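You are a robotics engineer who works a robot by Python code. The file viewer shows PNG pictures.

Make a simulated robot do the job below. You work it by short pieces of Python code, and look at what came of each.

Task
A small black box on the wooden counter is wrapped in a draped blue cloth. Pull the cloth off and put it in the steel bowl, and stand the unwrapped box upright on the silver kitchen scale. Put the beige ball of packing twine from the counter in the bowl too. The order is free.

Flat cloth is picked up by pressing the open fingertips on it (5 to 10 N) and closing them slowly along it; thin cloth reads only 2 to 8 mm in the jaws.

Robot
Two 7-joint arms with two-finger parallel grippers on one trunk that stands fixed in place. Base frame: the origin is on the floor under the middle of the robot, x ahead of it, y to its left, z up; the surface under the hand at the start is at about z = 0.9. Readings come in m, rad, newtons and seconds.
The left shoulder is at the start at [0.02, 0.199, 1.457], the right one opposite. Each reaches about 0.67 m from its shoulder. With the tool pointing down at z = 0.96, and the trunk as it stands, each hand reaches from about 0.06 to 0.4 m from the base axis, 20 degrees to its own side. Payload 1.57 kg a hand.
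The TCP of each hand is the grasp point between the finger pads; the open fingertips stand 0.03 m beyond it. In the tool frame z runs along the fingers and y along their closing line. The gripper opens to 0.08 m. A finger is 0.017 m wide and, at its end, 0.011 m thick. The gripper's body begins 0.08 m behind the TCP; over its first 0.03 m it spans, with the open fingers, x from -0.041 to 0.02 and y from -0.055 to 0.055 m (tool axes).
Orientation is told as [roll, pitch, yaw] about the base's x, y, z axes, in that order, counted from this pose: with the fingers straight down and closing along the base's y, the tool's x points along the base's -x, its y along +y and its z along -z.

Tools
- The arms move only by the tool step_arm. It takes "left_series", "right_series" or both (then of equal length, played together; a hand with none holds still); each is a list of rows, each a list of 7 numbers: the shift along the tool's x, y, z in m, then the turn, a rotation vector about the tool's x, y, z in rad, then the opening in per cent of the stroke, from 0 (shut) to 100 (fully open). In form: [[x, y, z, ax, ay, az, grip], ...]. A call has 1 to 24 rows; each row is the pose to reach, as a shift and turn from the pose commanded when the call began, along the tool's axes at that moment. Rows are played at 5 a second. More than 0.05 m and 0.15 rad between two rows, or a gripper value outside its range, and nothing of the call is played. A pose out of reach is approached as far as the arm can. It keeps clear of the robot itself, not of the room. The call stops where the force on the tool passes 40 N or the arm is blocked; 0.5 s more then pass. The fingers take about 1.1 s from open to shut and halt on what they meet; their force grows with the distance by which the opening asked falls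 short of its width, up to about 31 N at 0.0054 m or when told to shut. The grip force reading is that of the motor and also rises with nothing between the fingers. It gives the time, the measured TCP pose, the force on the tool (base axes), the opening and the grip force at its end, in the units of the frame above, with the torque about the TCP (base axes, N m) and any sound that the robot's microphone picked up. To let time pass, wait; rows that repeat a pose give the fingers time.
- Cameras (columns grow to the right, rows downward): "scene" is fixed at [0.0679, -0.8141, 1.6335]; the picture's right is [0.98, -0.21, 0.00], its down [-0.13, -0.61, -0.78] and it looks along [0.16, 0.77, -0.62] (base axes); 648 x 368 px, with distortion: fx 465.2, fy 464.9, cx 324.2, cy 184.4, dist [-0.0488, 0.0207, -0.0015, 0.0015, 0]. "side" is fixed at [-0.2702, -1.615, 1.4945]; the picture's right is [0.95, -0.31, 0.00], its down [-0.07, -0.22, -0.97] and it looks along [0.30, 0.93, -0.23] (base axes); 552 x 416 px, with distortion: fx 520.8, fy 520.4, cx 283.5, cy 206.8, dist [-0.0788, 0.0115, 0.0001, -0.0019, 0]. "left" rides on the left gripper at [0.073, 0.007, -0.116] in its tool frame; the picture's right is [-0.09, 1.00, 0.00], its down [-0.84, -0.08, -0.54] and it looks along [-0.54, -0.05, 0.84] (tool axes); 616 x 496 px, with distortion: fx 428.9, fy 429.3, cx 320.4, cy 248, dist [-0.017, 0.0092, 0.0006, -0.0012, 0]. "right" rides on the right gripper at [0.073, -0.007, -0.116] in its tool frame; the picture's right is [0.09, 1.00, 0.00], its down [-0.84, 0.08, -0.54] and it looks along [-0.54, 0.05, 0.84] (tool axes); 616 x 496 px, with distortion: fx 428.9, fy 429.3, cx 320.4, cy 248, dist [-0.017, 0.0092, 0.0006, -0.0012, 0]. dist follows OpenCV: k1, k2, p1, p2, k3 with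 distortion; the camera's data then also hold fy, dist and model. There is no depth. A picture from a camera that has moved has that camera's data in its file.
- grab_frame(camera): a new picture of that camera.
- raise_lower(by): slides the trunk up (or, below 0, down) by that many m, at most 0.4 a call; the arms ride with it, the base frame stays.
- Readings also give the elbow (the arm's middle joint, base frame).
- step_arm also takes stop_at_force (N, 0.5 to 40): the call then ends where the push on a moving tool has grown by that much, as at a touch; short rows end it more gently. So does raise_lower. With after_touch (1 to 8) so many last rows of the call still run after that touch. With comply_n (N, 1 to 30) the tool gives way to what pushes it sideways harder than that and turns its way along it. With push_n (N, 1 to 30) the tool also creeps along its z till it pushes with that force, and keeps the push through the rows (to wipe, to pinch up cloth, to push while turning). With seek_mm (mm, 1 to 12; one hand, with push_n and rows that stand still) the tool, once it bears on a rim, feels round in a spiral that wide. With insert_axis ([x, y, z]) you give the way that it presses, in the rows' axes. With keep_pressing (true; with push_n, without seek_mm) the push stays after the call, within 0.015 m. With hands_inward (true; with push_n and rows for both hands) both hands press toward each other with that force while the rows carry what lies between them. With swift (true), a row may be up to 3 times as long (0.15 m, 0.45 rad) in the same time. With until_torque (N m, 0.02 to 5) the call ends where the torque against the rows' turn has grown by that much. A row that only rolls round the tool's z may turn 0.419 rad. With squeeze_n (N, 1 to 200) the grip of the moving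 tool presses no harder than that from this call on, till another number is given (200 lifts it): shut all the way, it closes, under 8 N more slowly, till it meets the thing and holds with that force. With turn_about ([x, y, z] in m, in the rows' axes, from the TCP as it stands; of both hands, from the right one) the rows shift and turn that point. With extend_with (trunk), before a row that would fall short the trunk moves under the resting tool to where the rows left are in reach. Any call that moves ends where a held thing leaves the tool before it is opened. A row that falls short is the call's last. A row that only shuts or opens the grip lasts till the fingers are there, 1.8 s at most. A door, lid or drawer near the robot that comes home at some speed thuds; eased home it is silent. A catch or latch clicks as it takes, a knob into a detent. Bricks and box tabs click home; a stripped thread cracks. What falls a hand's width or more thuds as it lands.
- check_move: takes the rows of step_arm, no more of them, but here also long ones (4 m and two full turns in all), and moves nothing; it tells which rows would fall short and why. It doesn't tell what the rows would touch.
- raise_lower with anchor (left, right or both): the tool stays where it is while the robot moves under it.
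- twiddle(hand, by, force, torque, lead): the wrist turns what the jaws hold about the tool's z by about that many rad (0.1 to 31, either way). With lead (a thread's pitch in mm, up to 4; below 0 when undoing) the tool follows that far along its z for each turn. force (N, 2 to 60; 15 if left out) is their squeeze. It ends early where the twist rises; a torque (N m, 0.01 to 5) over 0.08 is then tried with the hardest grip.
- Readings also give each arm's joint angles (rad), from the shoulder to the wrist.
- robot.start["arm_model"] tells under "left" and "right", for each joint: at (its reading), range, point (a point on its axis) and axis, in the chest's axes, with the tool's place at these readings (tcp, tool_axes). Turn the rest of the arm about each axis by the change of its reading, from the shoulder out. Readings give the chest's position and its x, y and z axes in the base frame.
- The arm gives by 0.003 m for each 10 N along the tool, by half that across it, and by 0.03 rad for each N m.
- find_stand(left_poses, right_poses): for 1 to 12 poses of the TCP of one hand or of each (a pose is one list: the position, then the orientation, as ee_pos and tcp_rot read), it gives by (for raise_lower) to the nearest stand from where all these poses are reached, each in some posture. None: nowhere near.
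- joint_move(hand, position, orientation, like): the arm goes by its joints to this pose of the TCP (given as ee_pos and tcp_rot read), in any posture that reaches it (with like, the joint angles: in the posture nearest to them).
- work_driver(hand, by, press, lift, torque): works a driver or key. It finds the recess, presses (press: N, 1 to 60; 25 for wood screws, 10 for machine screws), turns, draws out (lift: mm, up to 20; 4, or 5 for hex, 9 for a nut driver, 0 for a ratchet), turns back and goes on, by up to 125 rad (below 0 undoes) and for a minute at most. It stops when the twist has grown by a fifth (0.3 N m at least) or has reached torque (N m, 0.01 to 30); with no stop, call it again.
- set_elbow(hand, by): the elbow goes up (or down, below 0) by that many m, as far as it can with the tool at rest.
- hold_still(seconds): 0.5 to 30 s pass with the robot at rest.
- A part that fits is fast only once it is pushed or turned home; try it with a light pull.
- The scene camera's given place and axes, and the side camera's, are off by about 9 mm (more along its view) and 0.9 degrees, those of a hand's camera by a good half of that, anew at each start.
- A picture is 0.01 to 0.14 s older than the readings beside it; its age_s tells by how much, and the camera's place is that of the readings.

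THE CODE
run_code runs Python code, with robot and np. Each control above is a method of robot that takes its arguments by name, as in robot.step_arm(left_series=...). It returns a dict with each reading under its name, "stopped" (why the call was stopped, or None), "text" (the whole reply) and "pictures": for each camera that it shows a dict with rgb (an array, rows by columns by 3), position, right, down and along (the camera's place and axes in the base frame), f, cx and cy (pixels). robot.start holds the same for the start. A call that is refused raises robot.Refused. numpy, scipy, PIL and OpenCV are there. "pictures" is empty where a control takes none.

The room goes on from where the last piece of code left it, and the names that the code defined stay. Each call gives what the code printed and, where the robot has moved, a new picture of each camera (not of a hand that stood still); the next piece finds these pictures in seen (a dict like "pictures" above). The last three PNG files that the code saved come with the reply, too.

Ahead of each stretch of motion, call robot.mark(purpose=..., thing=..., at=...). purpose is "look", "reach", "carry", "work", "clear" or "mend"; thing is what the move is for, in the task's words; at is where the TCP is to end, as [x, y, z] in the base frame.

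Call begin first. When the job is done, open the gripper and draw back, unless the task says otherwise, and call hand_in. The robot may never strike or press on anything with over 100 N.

Request:
begin()

```text
The code runs in /workdir/runs/start0.
t: 0.0
left_ee_pos: [0.358, 0.1796, 1.3342]
left_tcp_rot: [0.001, 0.001, -0.001]
left_contact_force: [-0.3, -0.6, -0.3]
left_torque: [0.0, 0.0, -0.02]
left_grip_width: 0.0797
left_grasp_force: 0.0
left_joint angles: [1.482, 0.668, -1.08, 1.648, 1.529, -2.011, 0.953]
left_elbow: [0.2216, 0.3284, 1.4506]
right_ee_pos: [0.3761, -0.1448, 1.3262]
right_tcp_rot: [0.001, 0.0, 0.0]
right_contact_force: [-0.6, 1.3, -0.2]
right_torque: [0.01, -0.04, -0.02]
right_grip_width: 0.08
right_grasp_force: 0.0
right_joint angles: [1.51, 0.532, -1.15, 1.534, -1.642, 1.957, -2.166]
right_elbow: [0.2385, -0.3037, 1.4555]
trunk travel left (down, up): [-0.832, 0.408]
chest position: [-0.0017, -0.0003, 1.4577]
chest axes: [[1.0, 0.0, 0.0], [0.0, 1.0, 0.0], [0.0, 0.0, 1.0]]
at 0 s; pictures: scene, right, left, side
```

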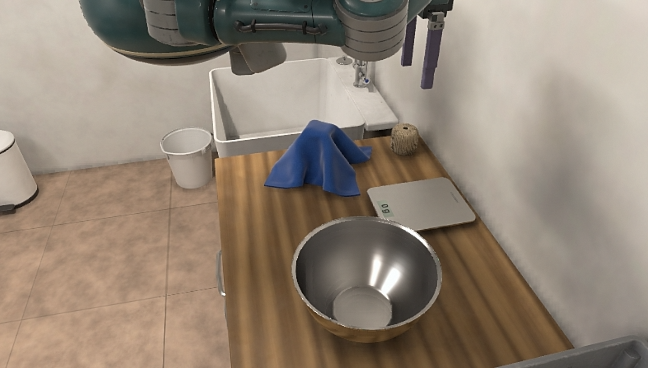

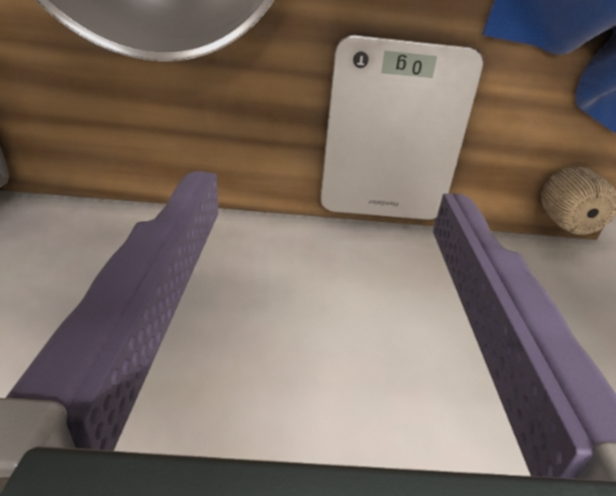

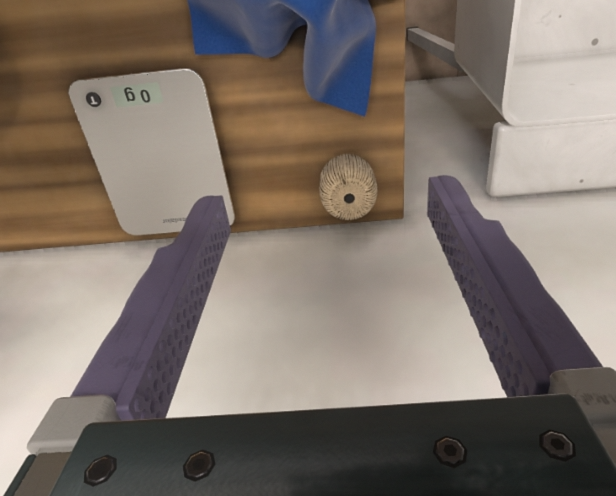

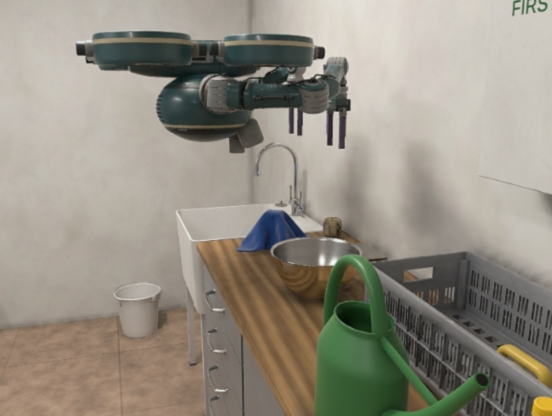

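```python
import cv2, json
from PIL import Image
S=robot.start
print(S.keys())
for k,v in S['pictures'].items():
    print(k,{a:b for a,b in v.items() if a!='rgb'})
print(S['arm_model'])
def up(p,name,box=None,s=3):
    im=Image.fromarray(p['rgb'])
    if box: im=im.crop(box)
    im=im.resize((im.width*s,im.height*s),Image.BICUBIC); im.save(name)
P0=S['pictures']
up(P0['scene'],'a.png',(200,80,520,368),4)
up(P0['side'],'b.png',(180,170,420,320),5)
up(P0['left'],'c.png',(40,0,460,260),3)
```

```text
dict_keys(['stopped', 'text', 't', 'left_ee_pos', 'left_tcp_rot', 'left_contact_force', 'left_torque', 'left_grip_width', 'left_grasp_force', 'left_joint angles', 'left_elbow', 'right_ee_pos', 'right_tcp_rot', 'right_contact_force', 'right_torque', 'right_grip_width', 'right_grasp_force', 'right_joint angles', 'right_elbow', 'trunk travel left (down, up)', 'chest position', 'chest axes', 'pictures', 'arm_model'])
scene {'position': array([ 0.0679, -0.8141,  1.6335]), 'right': array([ 0.9777, -0.2102,  0.    ]), 'down': array([-0.1304, -0.6067, -0.7841]), 'along': array([ 0.1648,  0.7666, -0.6206]), 'f': 465.2, 'cx': 324.2, 'cy': 184.4, 'fy': 464.9, 'dist': array([-0.0488,  0.0207, -0.0015,  0.0015,  0.    ]), 'model': 'radial', 'age_s': 0.049}
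right {'position': array([ 0.3007, -0.1504,  1.4412]), 'right': array([-0.0927,  0.9956,  0.0038]), 'down': array([0.8375, 0.0759, 0.5411]), 'along': array([ 0.5385,  0.0533, -0.8409]), 'f': 428.9, 'cx': 320.4, 'cy': 248.0, 'fy': 429.3, 'dist': array([-0.017 ,  0.0092,  0.0006, -0.0012,  0.    ]), 'model': 'radial', 'age_s': 0.032}
left {'position': array([0.2867, 0.1869, 1.4492]), 'right': array([0.0918, 0.9958, 0.0011]), 'down': array([ 0.8374, -0.0779,  0.541 ]), 'along': array([ 0.5389, -0.0487, -0.8409]), 'f': 428.9, 'cx': 320.4, 'cy': 248.0, 'fy': 429.3, 'dist': array([-0.017 ,  0.0092,  0.0006, -0.0012,  0.    ]), 'model': 'radial', 'age_s': 0.034}
side {'position': array([-0.2702, -1.615 ,  1.4945]), 'right': array([ 0.9519, -0.3063,  0.    ]), 'down': array([-0.0699, -0.2171, -0.9737]), 'along': array([ 0.2982,  0.9268, -0.228 ]), 'f': 520.8, 'cx': 283.5, 'cy': 206.8, 'fy': 520.4, 'dist': array([-0.0788,  0.0115,  0.0001, -0.0019,  0.    ]), 'model': 'radial', 'age_s': 0.036}
{'left': {'at': [1.48196, 0.66759, -1.07984, 1.64742, 1.52961, -2.0101, 0.9533], 'range': [[-1.15192, 2.96706], [-0.40143, 2.56563], [-2.56563, 2.56563], [0.03491, 2.51327], [-2.86234, 2.86234], [-2.00713, 2.00713], [-3.00197, 3.00197]], 'point': [[0.02, 0.1378, 0.0], [0.02, 0.1989, 0.0], [0.0761, 0.2434, -0.005], [0.2224, 0.3289, -0.0056], [0.2811, 0.2915, 0.0234], [0.3598, 0.1807, 0.0873], [0.3598, 0.1807, 0.0323]], 'axis': [[0.0, -1.0, 0.0], [0.0887, 0.0, 0.9961], [-0.7822, -0.6191, 0.0697], [0.2125, -0.3702, -0.9043], [-0.5241, 0.7379, -0.4252], [-0.8153, -0.579, -0.0001], [-0.0001, -0.0001, 1.0]], 'slides': [False, False, False, False, False, False, False], 'tcp': [0.3598, 0.1808, -0.1227], 'tool_axes': [[-1.0, 0.0, -0.0001], [0.0, 1.0, 0.0001], [0.0001, 0.0001, -1.0]]}, 'right': {'at':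 [1.51041, 0.53285, -1.15035, 1.53345, -1.64201, 1.95634, -2.16595], 'range': [[-1.15192, 2.96706], [-0.40143, 2.56563], [-2.56563, 2.56563], [0.03491, 2.51327], [-2.86234, 2.86234], [-2.00713, 2.00713], [-3.00197, 3.00197]], 'point': [[0.02, -0.1378, 0.0], [0.02, -0.1989, 0.0], [0.0817, -0.2354, -0.0037], [0.2384, -0.2998, -0.0025], [0.2972, -0.2597, 0.0224], [0.3751, -0.1446, 0.079], [0.3752, -0.1445, 0.024]], 'axis': [[0.0, -1.0, 0.0], [-0.0604, 0.0, -0.9982], [0.8598, -0.508, -0.052], [-0.1518, -0.3515, 0.9238], [0.5193, 0.7669, 0.3771], [-0.8281, 0.5606, 0.0002], [0.0005, 0.0011, -1.0]], 'slides': [False, False, False, False, False, False, False], 'tcp': [0.3752, -0.1443, -0.131], 'tool_axes': [[-1.0, 0.0, -0.0005], [0.0, 1.0, 0.0011], [0.0005, 0.0011, -1.0]]}}
at 0 s; pictures: a.png, b.png, c.png
```

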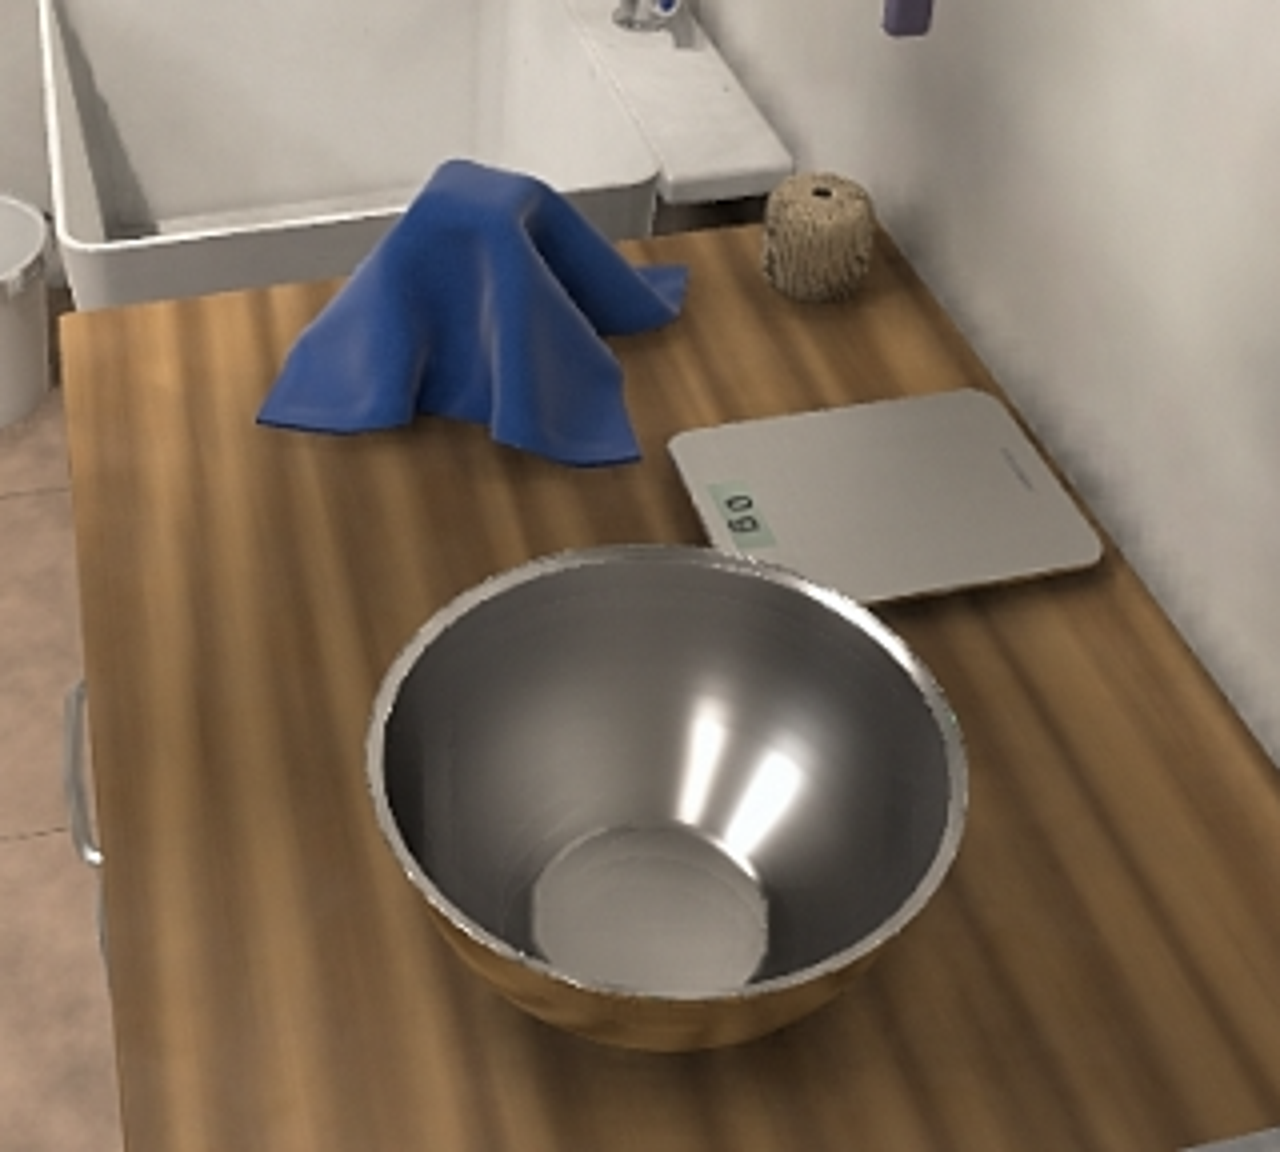

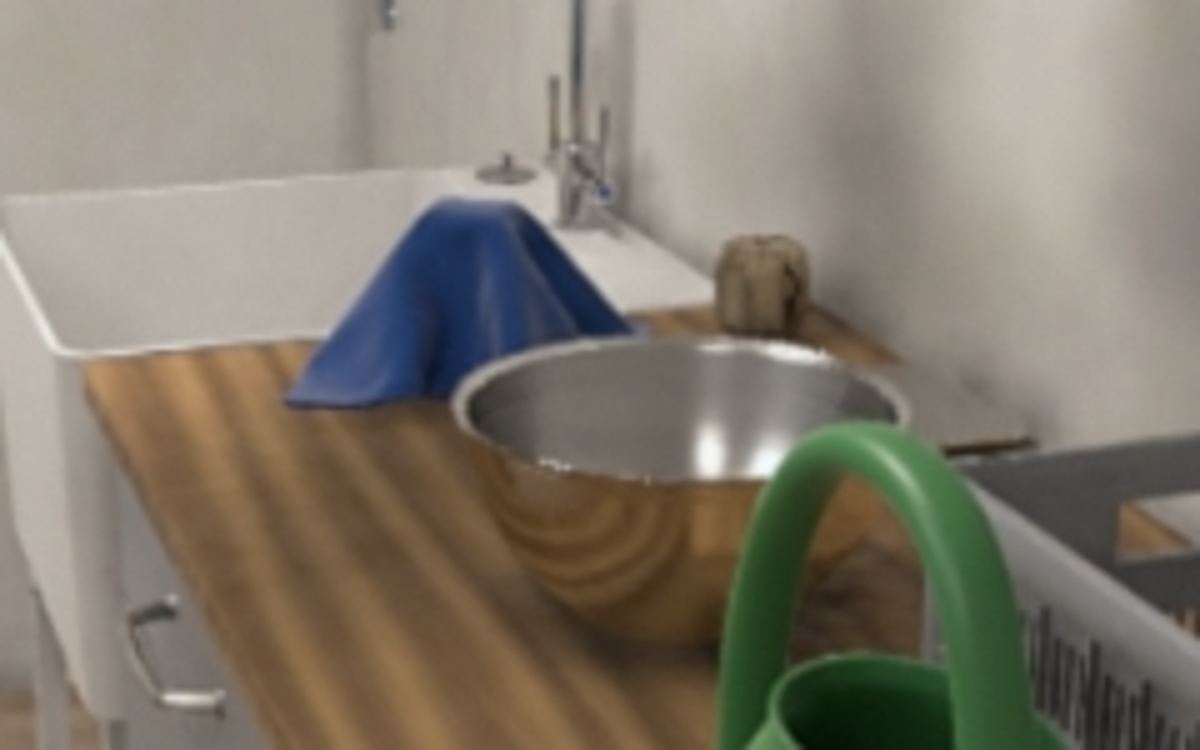

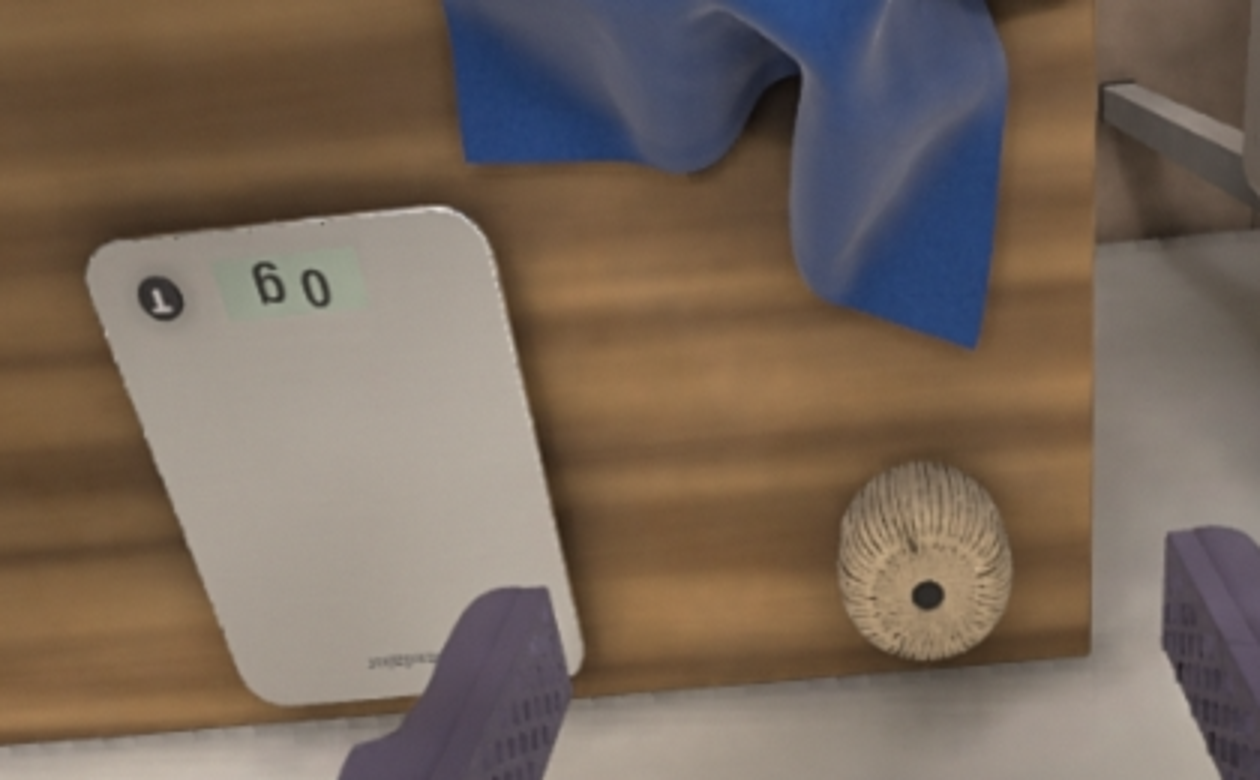

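```python
def Kd(p):
    return np.array([[p['f'],0,p['cx']],[0,p.get('fy',p['f']),p['cy']],[0,0,1.]]), np.array(p.get('dist',np.zeros(5)),float)
def Rc(p): return np.array([p['right'],p['down'],p['along']],float)
def ray(p,u,v):
    K,d=Kd(p); n=cv2.undistortPoints(np.array([[[u,v]]],float),K,d)[0,0]
    r=Rc(p).T@np.array([n[0],n[1],1]); return np.array(p['position'],float), r/np.linalg.norm(r)
def onz(p,u,v,z):
    o,r=ray(p,u,v); return o+r*(z-o[2])/r[2]
def proj(p,X):
    K,d=Kd(p); X=np.atleast_2d(np.array(X,float)); c=(X-p['position'])@Rc(p).T
    return cv2.projectPoints(c,np.zeros(3),np.zeros(3),K,d)[0][:,0]
def tri(obs):
    A=np.zeros((3,3));b=np.zeros(3);L=[]
    for p,u,v in obs:
        o,r=ray(p,u,v);M=np.eye(3)-np.outer(r,r);A+=M;b+=M@o;L.append((o,M))
    X=np.linalg.solve(A,b); return X.round(4),[round(float(np.linalg.norm(M@(X-o))),4) for o,M in L]
np.set_printoptions(precision=4,suppress=True)
sc,sd,lf,rt=P0['scene'],P0['side'],P0['left'],P0['right']
A=lambda x,y:(sc,200+x/4-.5+.125,80+y/4-.5+.125)
B=lambda x,y:(sd,180+x/5-.4,170+y/5-.4)
C=lambda x,y:(lf,40+x/3-.33,y/3-.33)
print('twine top',tri([A(822,192),C(928,595),(rt,594,213)]),tri([C(928,595),(rt,594,213)]), tri([A(822,192),C(928,595),(rt,594,213),B(762,238)]))
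print('cloth corner1',tri([A(688,267),C(975,349)]))
print('cloth corner2',tri([A(640,458),C(467,162),(rt,485,36)]),tri([C(467,162),(rt,485,36)]))
print('cloth corner3',tri([A(257,421),B(286,403)]),onz(*A(257,421),.9))
print('counter corner',tri([C(1090,655),(rt,601,238)]),onz(*C(1090,655),.9))
print('counter corner near',tri([A(60,316),B(84,364)]),onz(*A(60,316),.9))
print('T',tri([C(160,298),(rt,360.5,60)]))
print('cloth top', tri([A(450,160),B(445,198)]), tri([A(540,182),B(515,203)]))
for q in [(490,190),(450,162),(540,183),(515,222),(425,205)]:
    print(q,[onz(*A(*q),z) for z in (1.0,1.02)])
for q in [(665,440),(985,385),(1108,562)]: print('scale',onz(*A(*q),.92))
for q in [(337,35),(487,48),(437,222),(319,212)]: print('scale',onz(rt,*q,.92))
for q in [(0,192),(300,214),(590,238)]: print('wall',onz(rt,*q,.9))
from scipy.optimize import least_squares
rim=[A(367,760),A(968,790),A(650,546),A(660,997),A(450,605),A(850,600),A(450,915),A(880,935),B(452,408),B(910,412),B(680,338),B(690,482),(rt,160,59),(rt,50,12),(rt,262,15),(rt,100,45),(rt,220,47)]
def f(x):
    return [np.linalg.norm(onz(*o,x[2])[:2]-x[:2])-x[3] for o in rim]
s=least_squares(f,[.3,-.3,1.,.13]);print('bowl',s.x,s.fun)
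print('bowl bottom',onz(*A(650,915),.905),onz(*A(532,915),.905),onz(*A(768,915),.905))
```

```text
twine top (array([0.5153, 0.2038, 0.9762]), [0.0073, 0.0057, 0.0061]) (array([0.5115, 0.2004, 0.9913]), [0.0017, 0.0017]) (array([0.5121, 0.2   , 0.9852]), [0.012, 0.0039, 0.0037, 0.0067])
cloth corner1 (array([0.4366, 0.2303, 0.9034]), [0.0071, 0.0071])
cloth corner2 (array([0.3451, 0.0382, 0.9029]), [0.0061, 0.0084, 0.0063]) (array([0.3459, 0.0385, 0.92  ]), [0.0047, 0.0047])
cloth corner3 (array([0.108 , 0.0832, 0.9322]), [0.0029, 0.0029]) [0.1124 0.1222 0.9   ]
counter corner (array([0.577 , 0.2742, 0.9321]), [0.0024, 0.0024]) [0.598  0.2799 0.9   ]
counter corner near (array([-0.009 ,  0.2319,  0.9266]), [0.005, 0.005]) [-0.0072  0.2663  0.9   ]
T (array([ 0.3832, -0.0953,  0.9218]), [0.0047, 0.0047])
cloth top (array([0.2458, 0.1613, 1.0521]), [0.0016, 0.0016]) (array([0.2909, 0.125 , 1.0528]), [0.0045, 0.0045])
(490, 190) [array([0.2813, 0.2043, 1.    ]), array([0.2745, 0.1721, 1.02  ])]
(450, 162) [array([0.2626, 0.2447, 1.    ]), array([0.2565, 0.2113, 1.02  ])]
(540, 183) [array([0.315 , 0.2059, 1.    ]), array([0.3072, 0.1737, 1.02  ])]
(515, 222) [array([0.2888, 0.163 , 1.    ]), array([0.2818, 0.1322, 1.02  ])]
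(425, 205) [array([0.2367, 0.1951, 1.    ]), array([0.2313, 0.1632, 1.02  ])]
scale [0.3523 0.0258 0.92  ]
scale [0.5662 0.0363 0.92  ]
scale [ 0.5668 -0.1328  0.92  ]
scale [ 0.3558 -0.1248  0.92  ]
scale [0.3528 0.0438 0.92  ]
scale [0.5768 0.0407 0.92  ]
scale [ 0.5762 -0.1247  0.92  ]
wall [ 0.5953 -0.5666  0.9   ]
wall [ 0.5925 -0.1504  0.9   ]
wall [0.5931 0.2833 0.9   ]
bowl [ 0.2495 -0.302   1.0361  0.1279] [-0.0017  0.001  -0.0094  0.0042 -0.0071 -0.0049  0.0018  0.0015  0.0029
  0.0005  0.0081 -0.0003  0.0007 -0.0082  0.0089 -0.0035  0.0057]
bowl bottom [ 0.2519 -0.2994  0.905 ] [ 0.1973 -0.2877  0.905 ] [ 0.3065 -0.3113  0.905 ]
at 0 s; pictures: none, as the robot has not moved
```

```python
from PIL import ImageDraw
def zoom(p,box,s=6,pts=None,gamma=1.0,grid=10):
    a=p['rgb']
    if gamma!=1: a=(255*(a/255.)**gamma).astype(np.uint8)
    im=Image.fromarray(a).crop(box); im=im.resize((im.width*s,im.height*s),Image.BICUBIC); d=ImageDraw.Draw(im)
    if grid:
        for u in range((box[0]//grid+1)*grid,box[2],grid):
            x=(u-box[0]+.5)*s; d.line([x,0,x,6],fill='yellow'); d.text((x+2,6),str(u),fill='yellow')
        for v in range((box[1]//grid+1)*grid,box[3],grid):
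            y=(v-box[1]+.5)*s; d.line([0,y,6,y],fill='yellow'); d.text((8,y-4),str(v),fill='yellow')
    if pts is not None:
        for u,v in proj(p,pts):
            x=(u-box[0]+.5)*s;y=(v-box[1]+.5)*s; d.ellipse([x-2,y-2,x+2,y+2],fill='red')
    return im
def cat(ims,name):
    W=sum(i.width for i in ims);H=max(i.height for i in ims);o=Image.new('RGB',(W,H));x=0
    for i in ims:o.paste(i,(x,0));x+=i.width
    o.save(name)
tips=[np.array(S[h+'_ee_pos'])+[dx,sy*dy,-.03] for h in('left','right') for sy in(-1,1) for dy in (.04,.051) for dx in(-.0085,.0085)]
cat([zoom(sc,(385,10,465,100),8,tips),zoom(sd,(275,85,360,160),8,tips)],'a.png')
cat([zoom(rt,(300,0,616,250),4,tips,grid=20)],'b.png')
cat([zoom(lf,(130,130,530,260),3,tips,grid=20)],'c.png')
print(proj(sc,tips),proj(sd,tips))
```

```text
[[359.5823  16.061 ]
 [367.2928  15.5136]
 [360.9893  17.7607]
 [368.7628  17.2042]
 [350.0405   4.5419]
 [357.321    4.0544]
 [348.8164   3.0652]
 [356.0415   2.5851]
 [424.8522  86.5253]
 [434.7976  85.5456]
 [427.4743  89.6206]
 [437.5217  88.6174]
 [407.4298  65.9909]
 [416.6878  65.1587]
 [405.2395  63.4133]
 [414.4099  62.5986]] [[298.1938 139.8444]
 [302.6771 139.7004]
 [299.2252 140.1474]
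 [303.7302 140.002 ]
 [291.0204 137.7379]
 [295.3517 137.604 ]
 [290.0768 137.4611]
 [294.388  137.3284]
 [339.7579 152.9121]
 [344.9296 152.7047]
 [341.2538 153.36  ]
 [346.4536 153.1499]
 [329.4335 149.8239]
 [334.4089 149.6342]
 [328.0859 149.4212]
 [333.0354 149.2338]]
at 0 s; pictures: a.png, b.png, c.png
```

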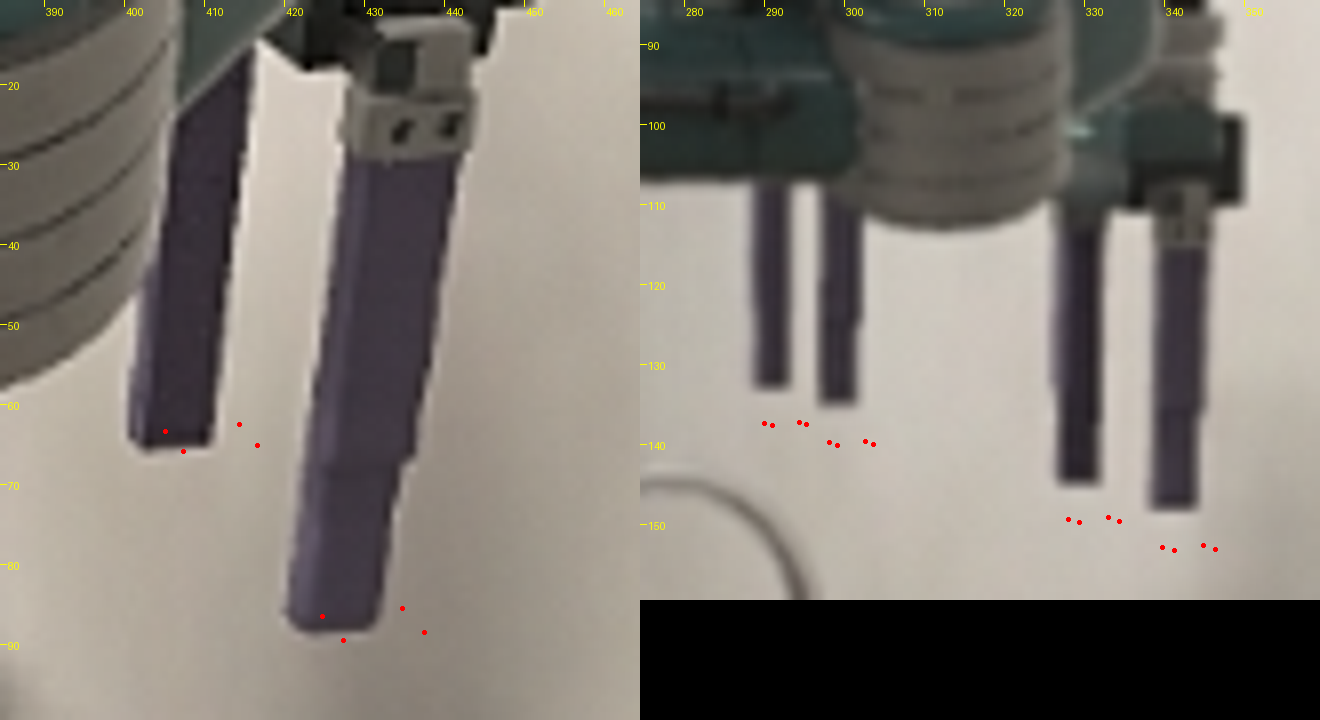

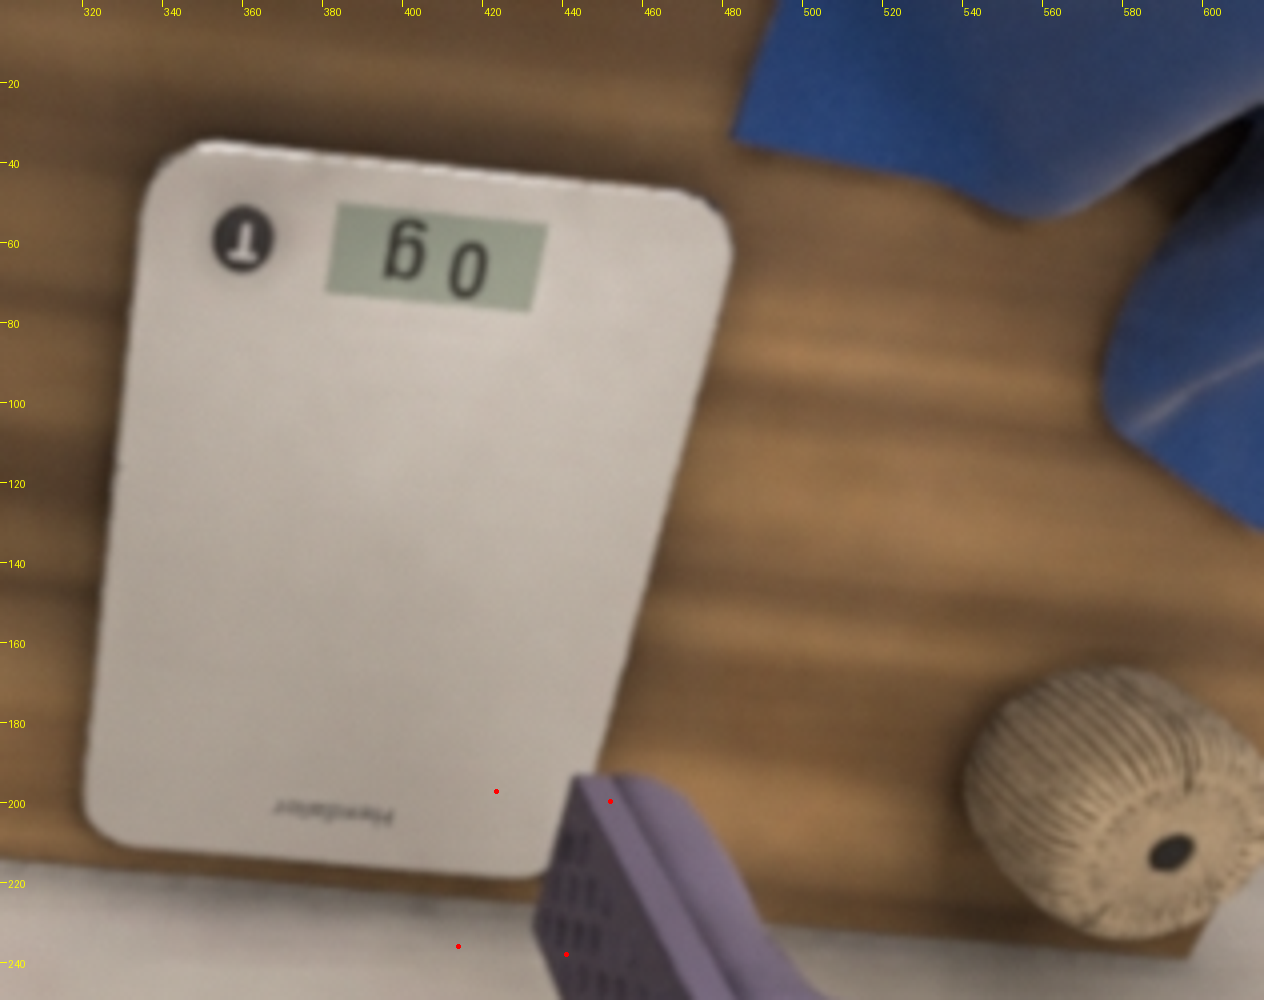

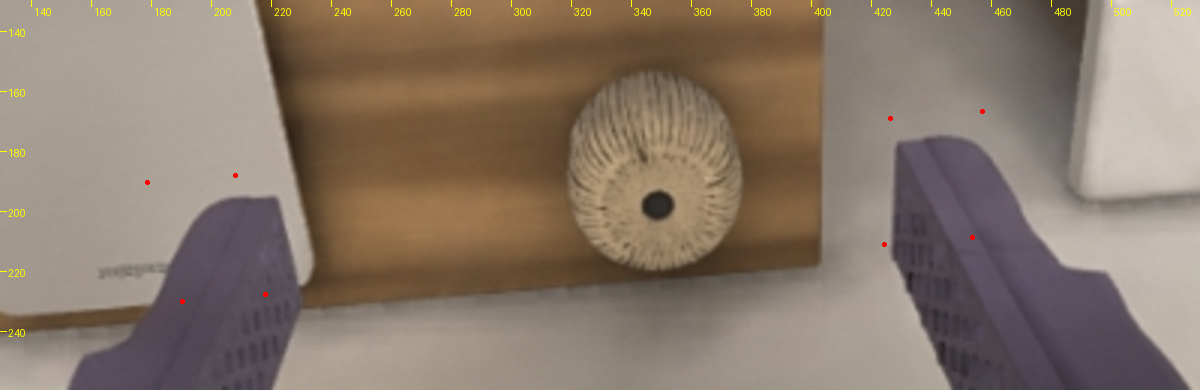

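```python
cat([zoom(rt,(160,150,240,240),8),zoom(lf,(180,180,250,260),8)],'a.png')
cat([zoom(sc,(345,110,485,240),9)],'b.png')
cat([zoom(lf,(60,30,400,130),4,grid=20)],'c.png')
```

```text
at 0 s; pictures: a.png, b.png, c.png
```

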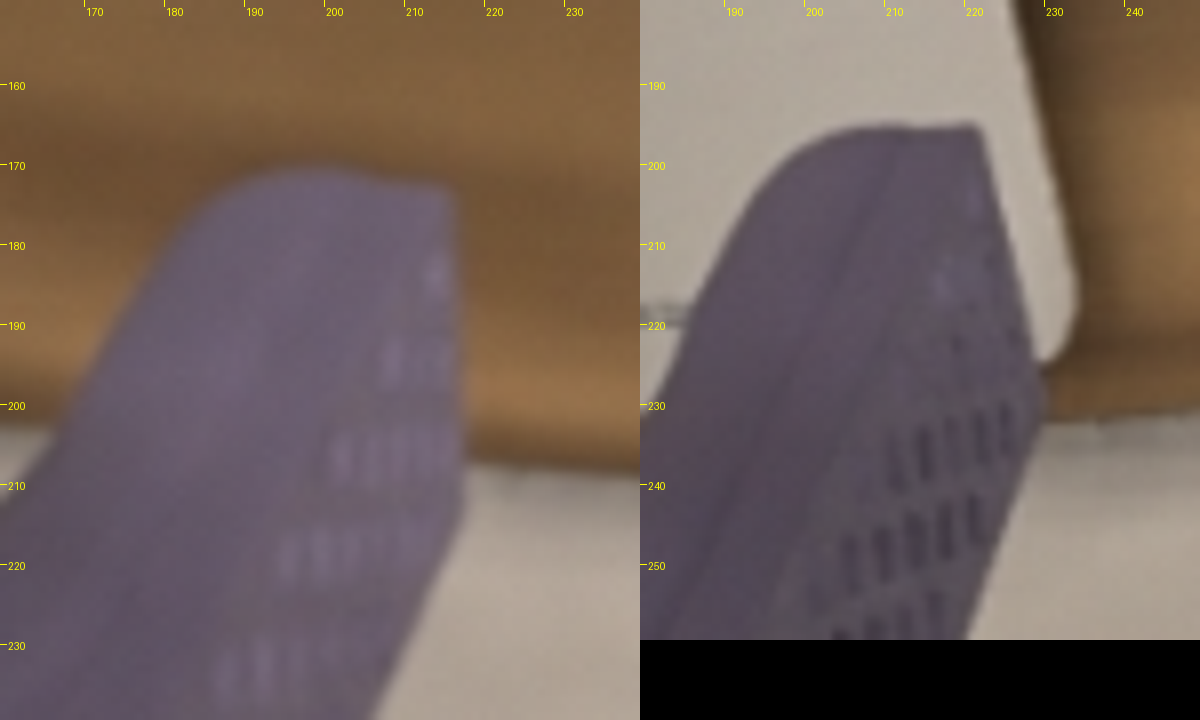

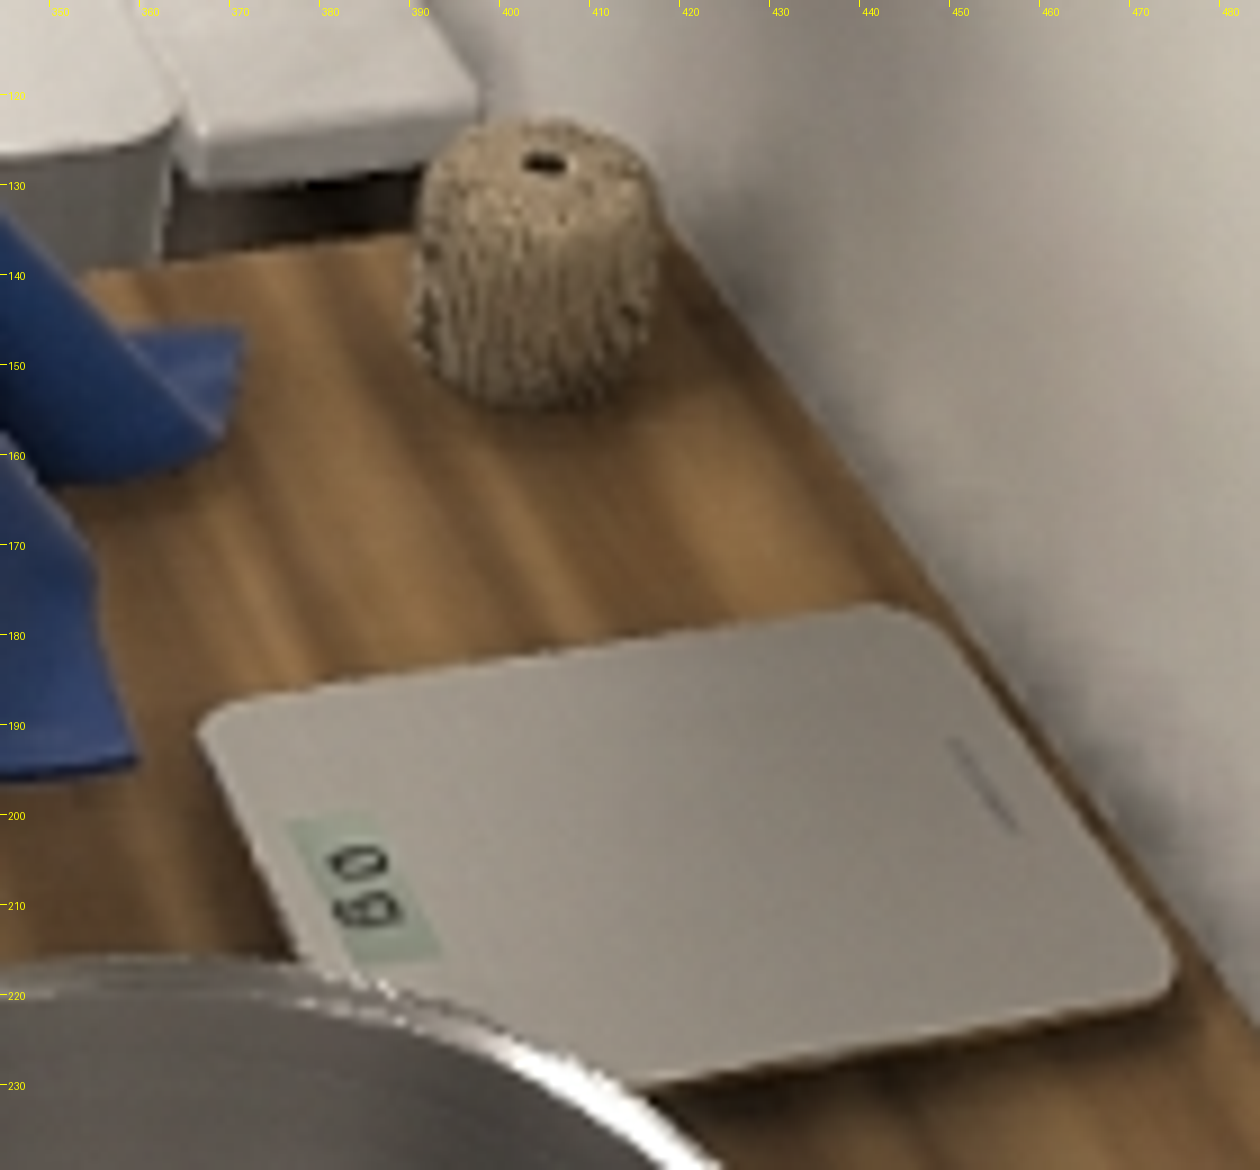

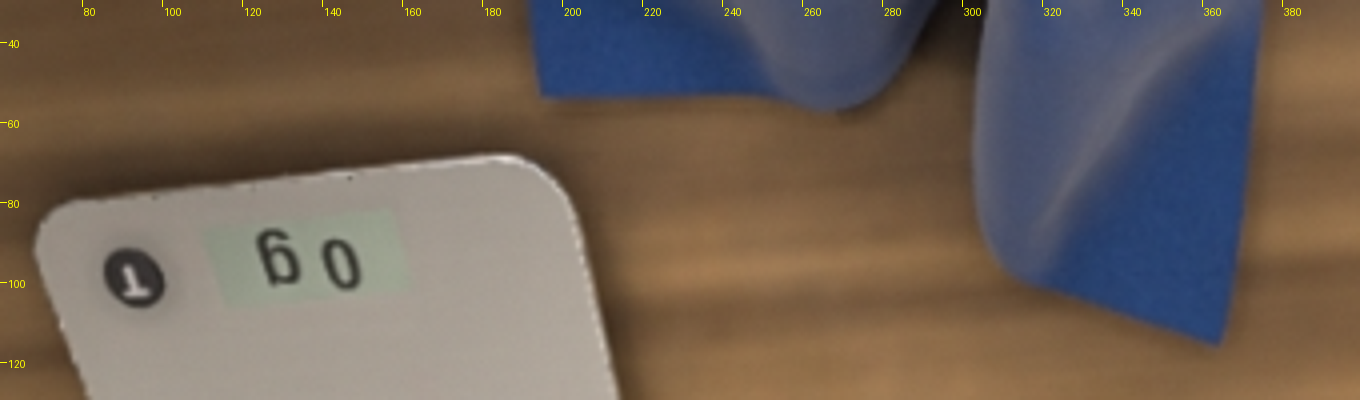

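```python
from scipy.spatial.transform import Rotation as Ro, Slerp
cams=['scene','side','left','right']
def corr(p,c):
    R=Rc(p); U,_,Vt=np.linalg.svd(R); R=U@Vt
    q=dict(p); q['position']=np.array(p['position'])+R.T@c[:3]
    R2=Ro.from_rotvec(c[3:]).as_matrix()@R; q['right'],q['down'],q['along']=R2; return q
feat={
'tw':[('scene',sc,405,127.7),('left',lf,348.7,197.8),('right',rt,592.3,212.6),('side',sd,332,217.5)],
'c1':[('scene',sc,372,146),('left',lf,364.7,115.7)],
'c2':[('scene',sc,359.7,193.7),('left',lf,194.8,53.7),('right',rt,482.2,34)],
'c3':[('scene',sc,264,184.8),('side',sd,236.8,250.2)],
'cc':[('left',lf,402.9,217.8),('right',rt,596.3,239)],
'cn':[('scene',sc,214.6,158.6),('side',sd,196.4,242.4)],
'T':[('left',lf,93,98.8),('right',rt,360.2,59)],
'0':[('left',lf,144.8,95.4),('right',rt,416.5,66.8),('scene',sc,384.3,205.3)],
'd1':[('left',lf,157.5,81.5),('right',rt,436.5,55.5),('scene',sc,376,200.7)],
'd2':[('left',lf,162.5,102),('right',rt,432,77.5),('scene',sc,385.3,199.5)],
'd3':[('left',lf,116,106.5),('right',rt,380.7,72.3),('scene',sc,393.7,215.8)],
'lg':[('left',lf,162.5,221),('right',rt,368,201.3),('scene',sc,457.5,202)],
}
L=np.array(S['left_ee_pos']);Rr=np.array(S['right_ee_pos'])
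known=[('left',lf,L+[-.0078,-.03985,-.03],222,195,1.5),('left',lf,L+[.0078,-.03985,-.03],230,231,2.5),('left',lf,L+[-.0078,.03985,-.03],428.5,177,1.5),('left',lf,L+[.0078,.03985,-.03],427,215,2.5),
('right',rt,Rr+[-.0078,-.04,-.03],216.3,172.8,1.5),('right',rt,Rr+[.0078,-.04,-.03],217.7,213,2.5),('right',rt,Rr+[-.0078,.04,-.03],442.5,193,1.5),('right',rt,Rr+[.0078,.04,-.03],432.7,231,2.5),
('scene',sc,Rr+[0,.04,-.03],406.7,65.5,1),('scene',sc,Rr+[0,-.049,-.03],426.7,88.3,1),
('side',sd,Rr+[0,.045,-.03],329.2,144.8,.7),('side',sd,Rr+[0,-.045,-.03],341.2,148,.7),('side',sd,L+[0,.045,-.03],290.9,132.8,.7),('side',sd,L+[0,-.045,-.03],299.1,134.9,.7)]
def BA(extra=None):
    names=list(feat)
    x0=np.r_[np.zeros(24),np.concatenate([tri([o[1:] for o in feat[n]])[0] for n in names])]
    def f(x):
        c={k:x[6*i:6*i+6] for i,k in enumerate(cams)}; X={n:x[24+3*i:27+3*i] for i,n in enumerate(names)}; r=[]
        for k in cams:
            s=1 if k in('scene','side') else .6
            r+=list(c[k]/(s*np.array([.006,.006,.012,.01,.01,.01])))
        for n in names:
            for k,p,u,v in feat[n]: r+=list((proj(corr(p,c[k]),X[n])[0]-[u,v])/.8)
        for k,p,Y,u,v,s in known: r+=list((proj(corr(p,c[k]),Y)[0]-[u,v])/s)
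        r+=[(X['cc'][2]-.9)/.005,(X['cn'][2]-X['cc'][2])/.001,(X['cn'][1]-X['cc'][1])/.01,(X['lg'][2]-X['0'][2])/.001,(X['T'][2]-X['0'][2])/.001]
        r+=[(X[n][2]-X['cc'][2]-.003)/.003 for n in('c1','c2','c3')]
        if extra: r+=extra(X)
        return r
    s=least_squares(f,x0,x_scale=.01)
    print('cost',s.cost,len(s.fun)-len(x0))
    return {k:s.x[6*i:6*i+6] for i,k in enumerate(cams)},{n:s.x[24+3*i:27+3*i] for i,n in enumerate(names)}
CC,XX=BA()
for k in CC:print(k,CC[k])
for k in XX:print(k,XX[k])
def fix(pics): return {k:corr(p,CC[k]) for k,p in pics.items()}
Q0=fix(P0)
m={id(sc):Q0['scene'],id(sd):Q0['side'],id(lf):Q0['left'],id(rt):Q0['right']}
F=lambda o:(m[id(o[0])],o[1],o[2])
rim2=[F(o) for o in rim]
s=least_squares(lambda x:[np.linalg.norm(onz(*o,x[2])[:2]-x[:2])-x[3] for o in rim2],[.3,-.3,1.,.13]);print('bowl',s.x,s.fun)
print('cloth top', tri([F(A(450,160)),F(B(445,198))]), tri([F(A(540,182)),F(B(515,203))]))
for q in [(490,190),(450,162),(540,183),(515,222),(425,205)]:
    print(q,[onz(*F(A(*q)),z) for z in (1.03,1.04)])
print('twine width',onz(Q0['left'],318.5,190,.95),onz(Q0['left'],377,189,.95))
for q in [(337,33),(487,48),(438,220),(319,210)]: print('scale',onz(Q0['right'],*q,XX['0'][2]))
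cat([zoom(sc,(255,110,385,205),10,gamma=.7)],'a.png')
cat([zoom(sd,(228,200,320,260),12,gamma=.7)],'b.png')
cat([zoom(lf,(180,0,400,130),6,gamma=.7)],'c.png')
```

```text
cost 6.221245690001502 64
scene [ 0.0033  0.0013 -0.0044 -0.0018 -0.0033 -0.0095]
side [ 0.0008  0.0018  0.0036  0.0078 -0.0032 -0.0019]
left [-0.0029 -0.0009 -0.0079 -0.001   0.0006 -0.0011]
right [-0.0039  0.0013  0.0083  0.0003  0.0065  0.0043]
tw [0.52   0.1984 0.9719]
c1 [0.4392 0.2274 0.904 ]
c2 [0.3467 0.0297 0.9045]
c3 [0.1196 0.12   0.9038]
cc [0.5949 0.2779 0.9006]
cn [-0.0003  0.2722  0.9004]
T [ 0.3836 -0.1036  0.9171]
0 [ 0.3857 -0.039   0.9172]
d1 [ 0.3717 -0.0191  0.917 ]
d2 [ 0.3951 -0.0194  0.918 ]
d3 [ 0.3953 -0.0786  0.917 ]
lg [ 0.5585 -0.0681  0.9172]
bowl [ 0.2566 -0.2987  1.0217  0.1292] [-0.0004  0.002  -0.0004  0.     -0.0003  0.0018 -0.0011 -0.001   0.0023
 -0.0004 -0.0006 -0.0001 -0.0009  0.0001 -0.0006  0.0003 -0.0008]
cloth top (array([0.2658, 0.2117, 1.0221]), [0.0003, 0.0003]) (array([0.3125, 0.173 , 1.0229]), [0.0035, 0.0035])
(490, 190) [array([0.28 , 0.157, 1.03 ]), array([0.2765, 0.1409, 1.04  ])]
(450, 162) [array([0.2625, 0.1962, 1.03  ]), array([0.2593, 0.1795, 1.04  ])]
(540, 183) [array([0.3123, 0.1581, 1.03  ]), array([0.3083, 0.1419, 1.04  ])]
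(515, 222) [array([0.2868, 0.1172, 1.03  ]), array([0.2832, 0.1017, 1.04  ])]
(425, 205) [array([0.2372, 0.1488, 1.03  ]), array([0.2345, 0.1328, 1.04  ])]
twine width [0.5158 0.1607 0.95  ] [0.5214 0.2359 0.95  ]
scale [ 0.3599 -0.1325  0.9172]
scale [0.3587 0.0347 0.9172]
scale [0.5776 0.0323 0.9172]
scale [ 0.5778 -0.1324  0.9172]
at 0 s; pictures: a.png, b.png, c.png
```

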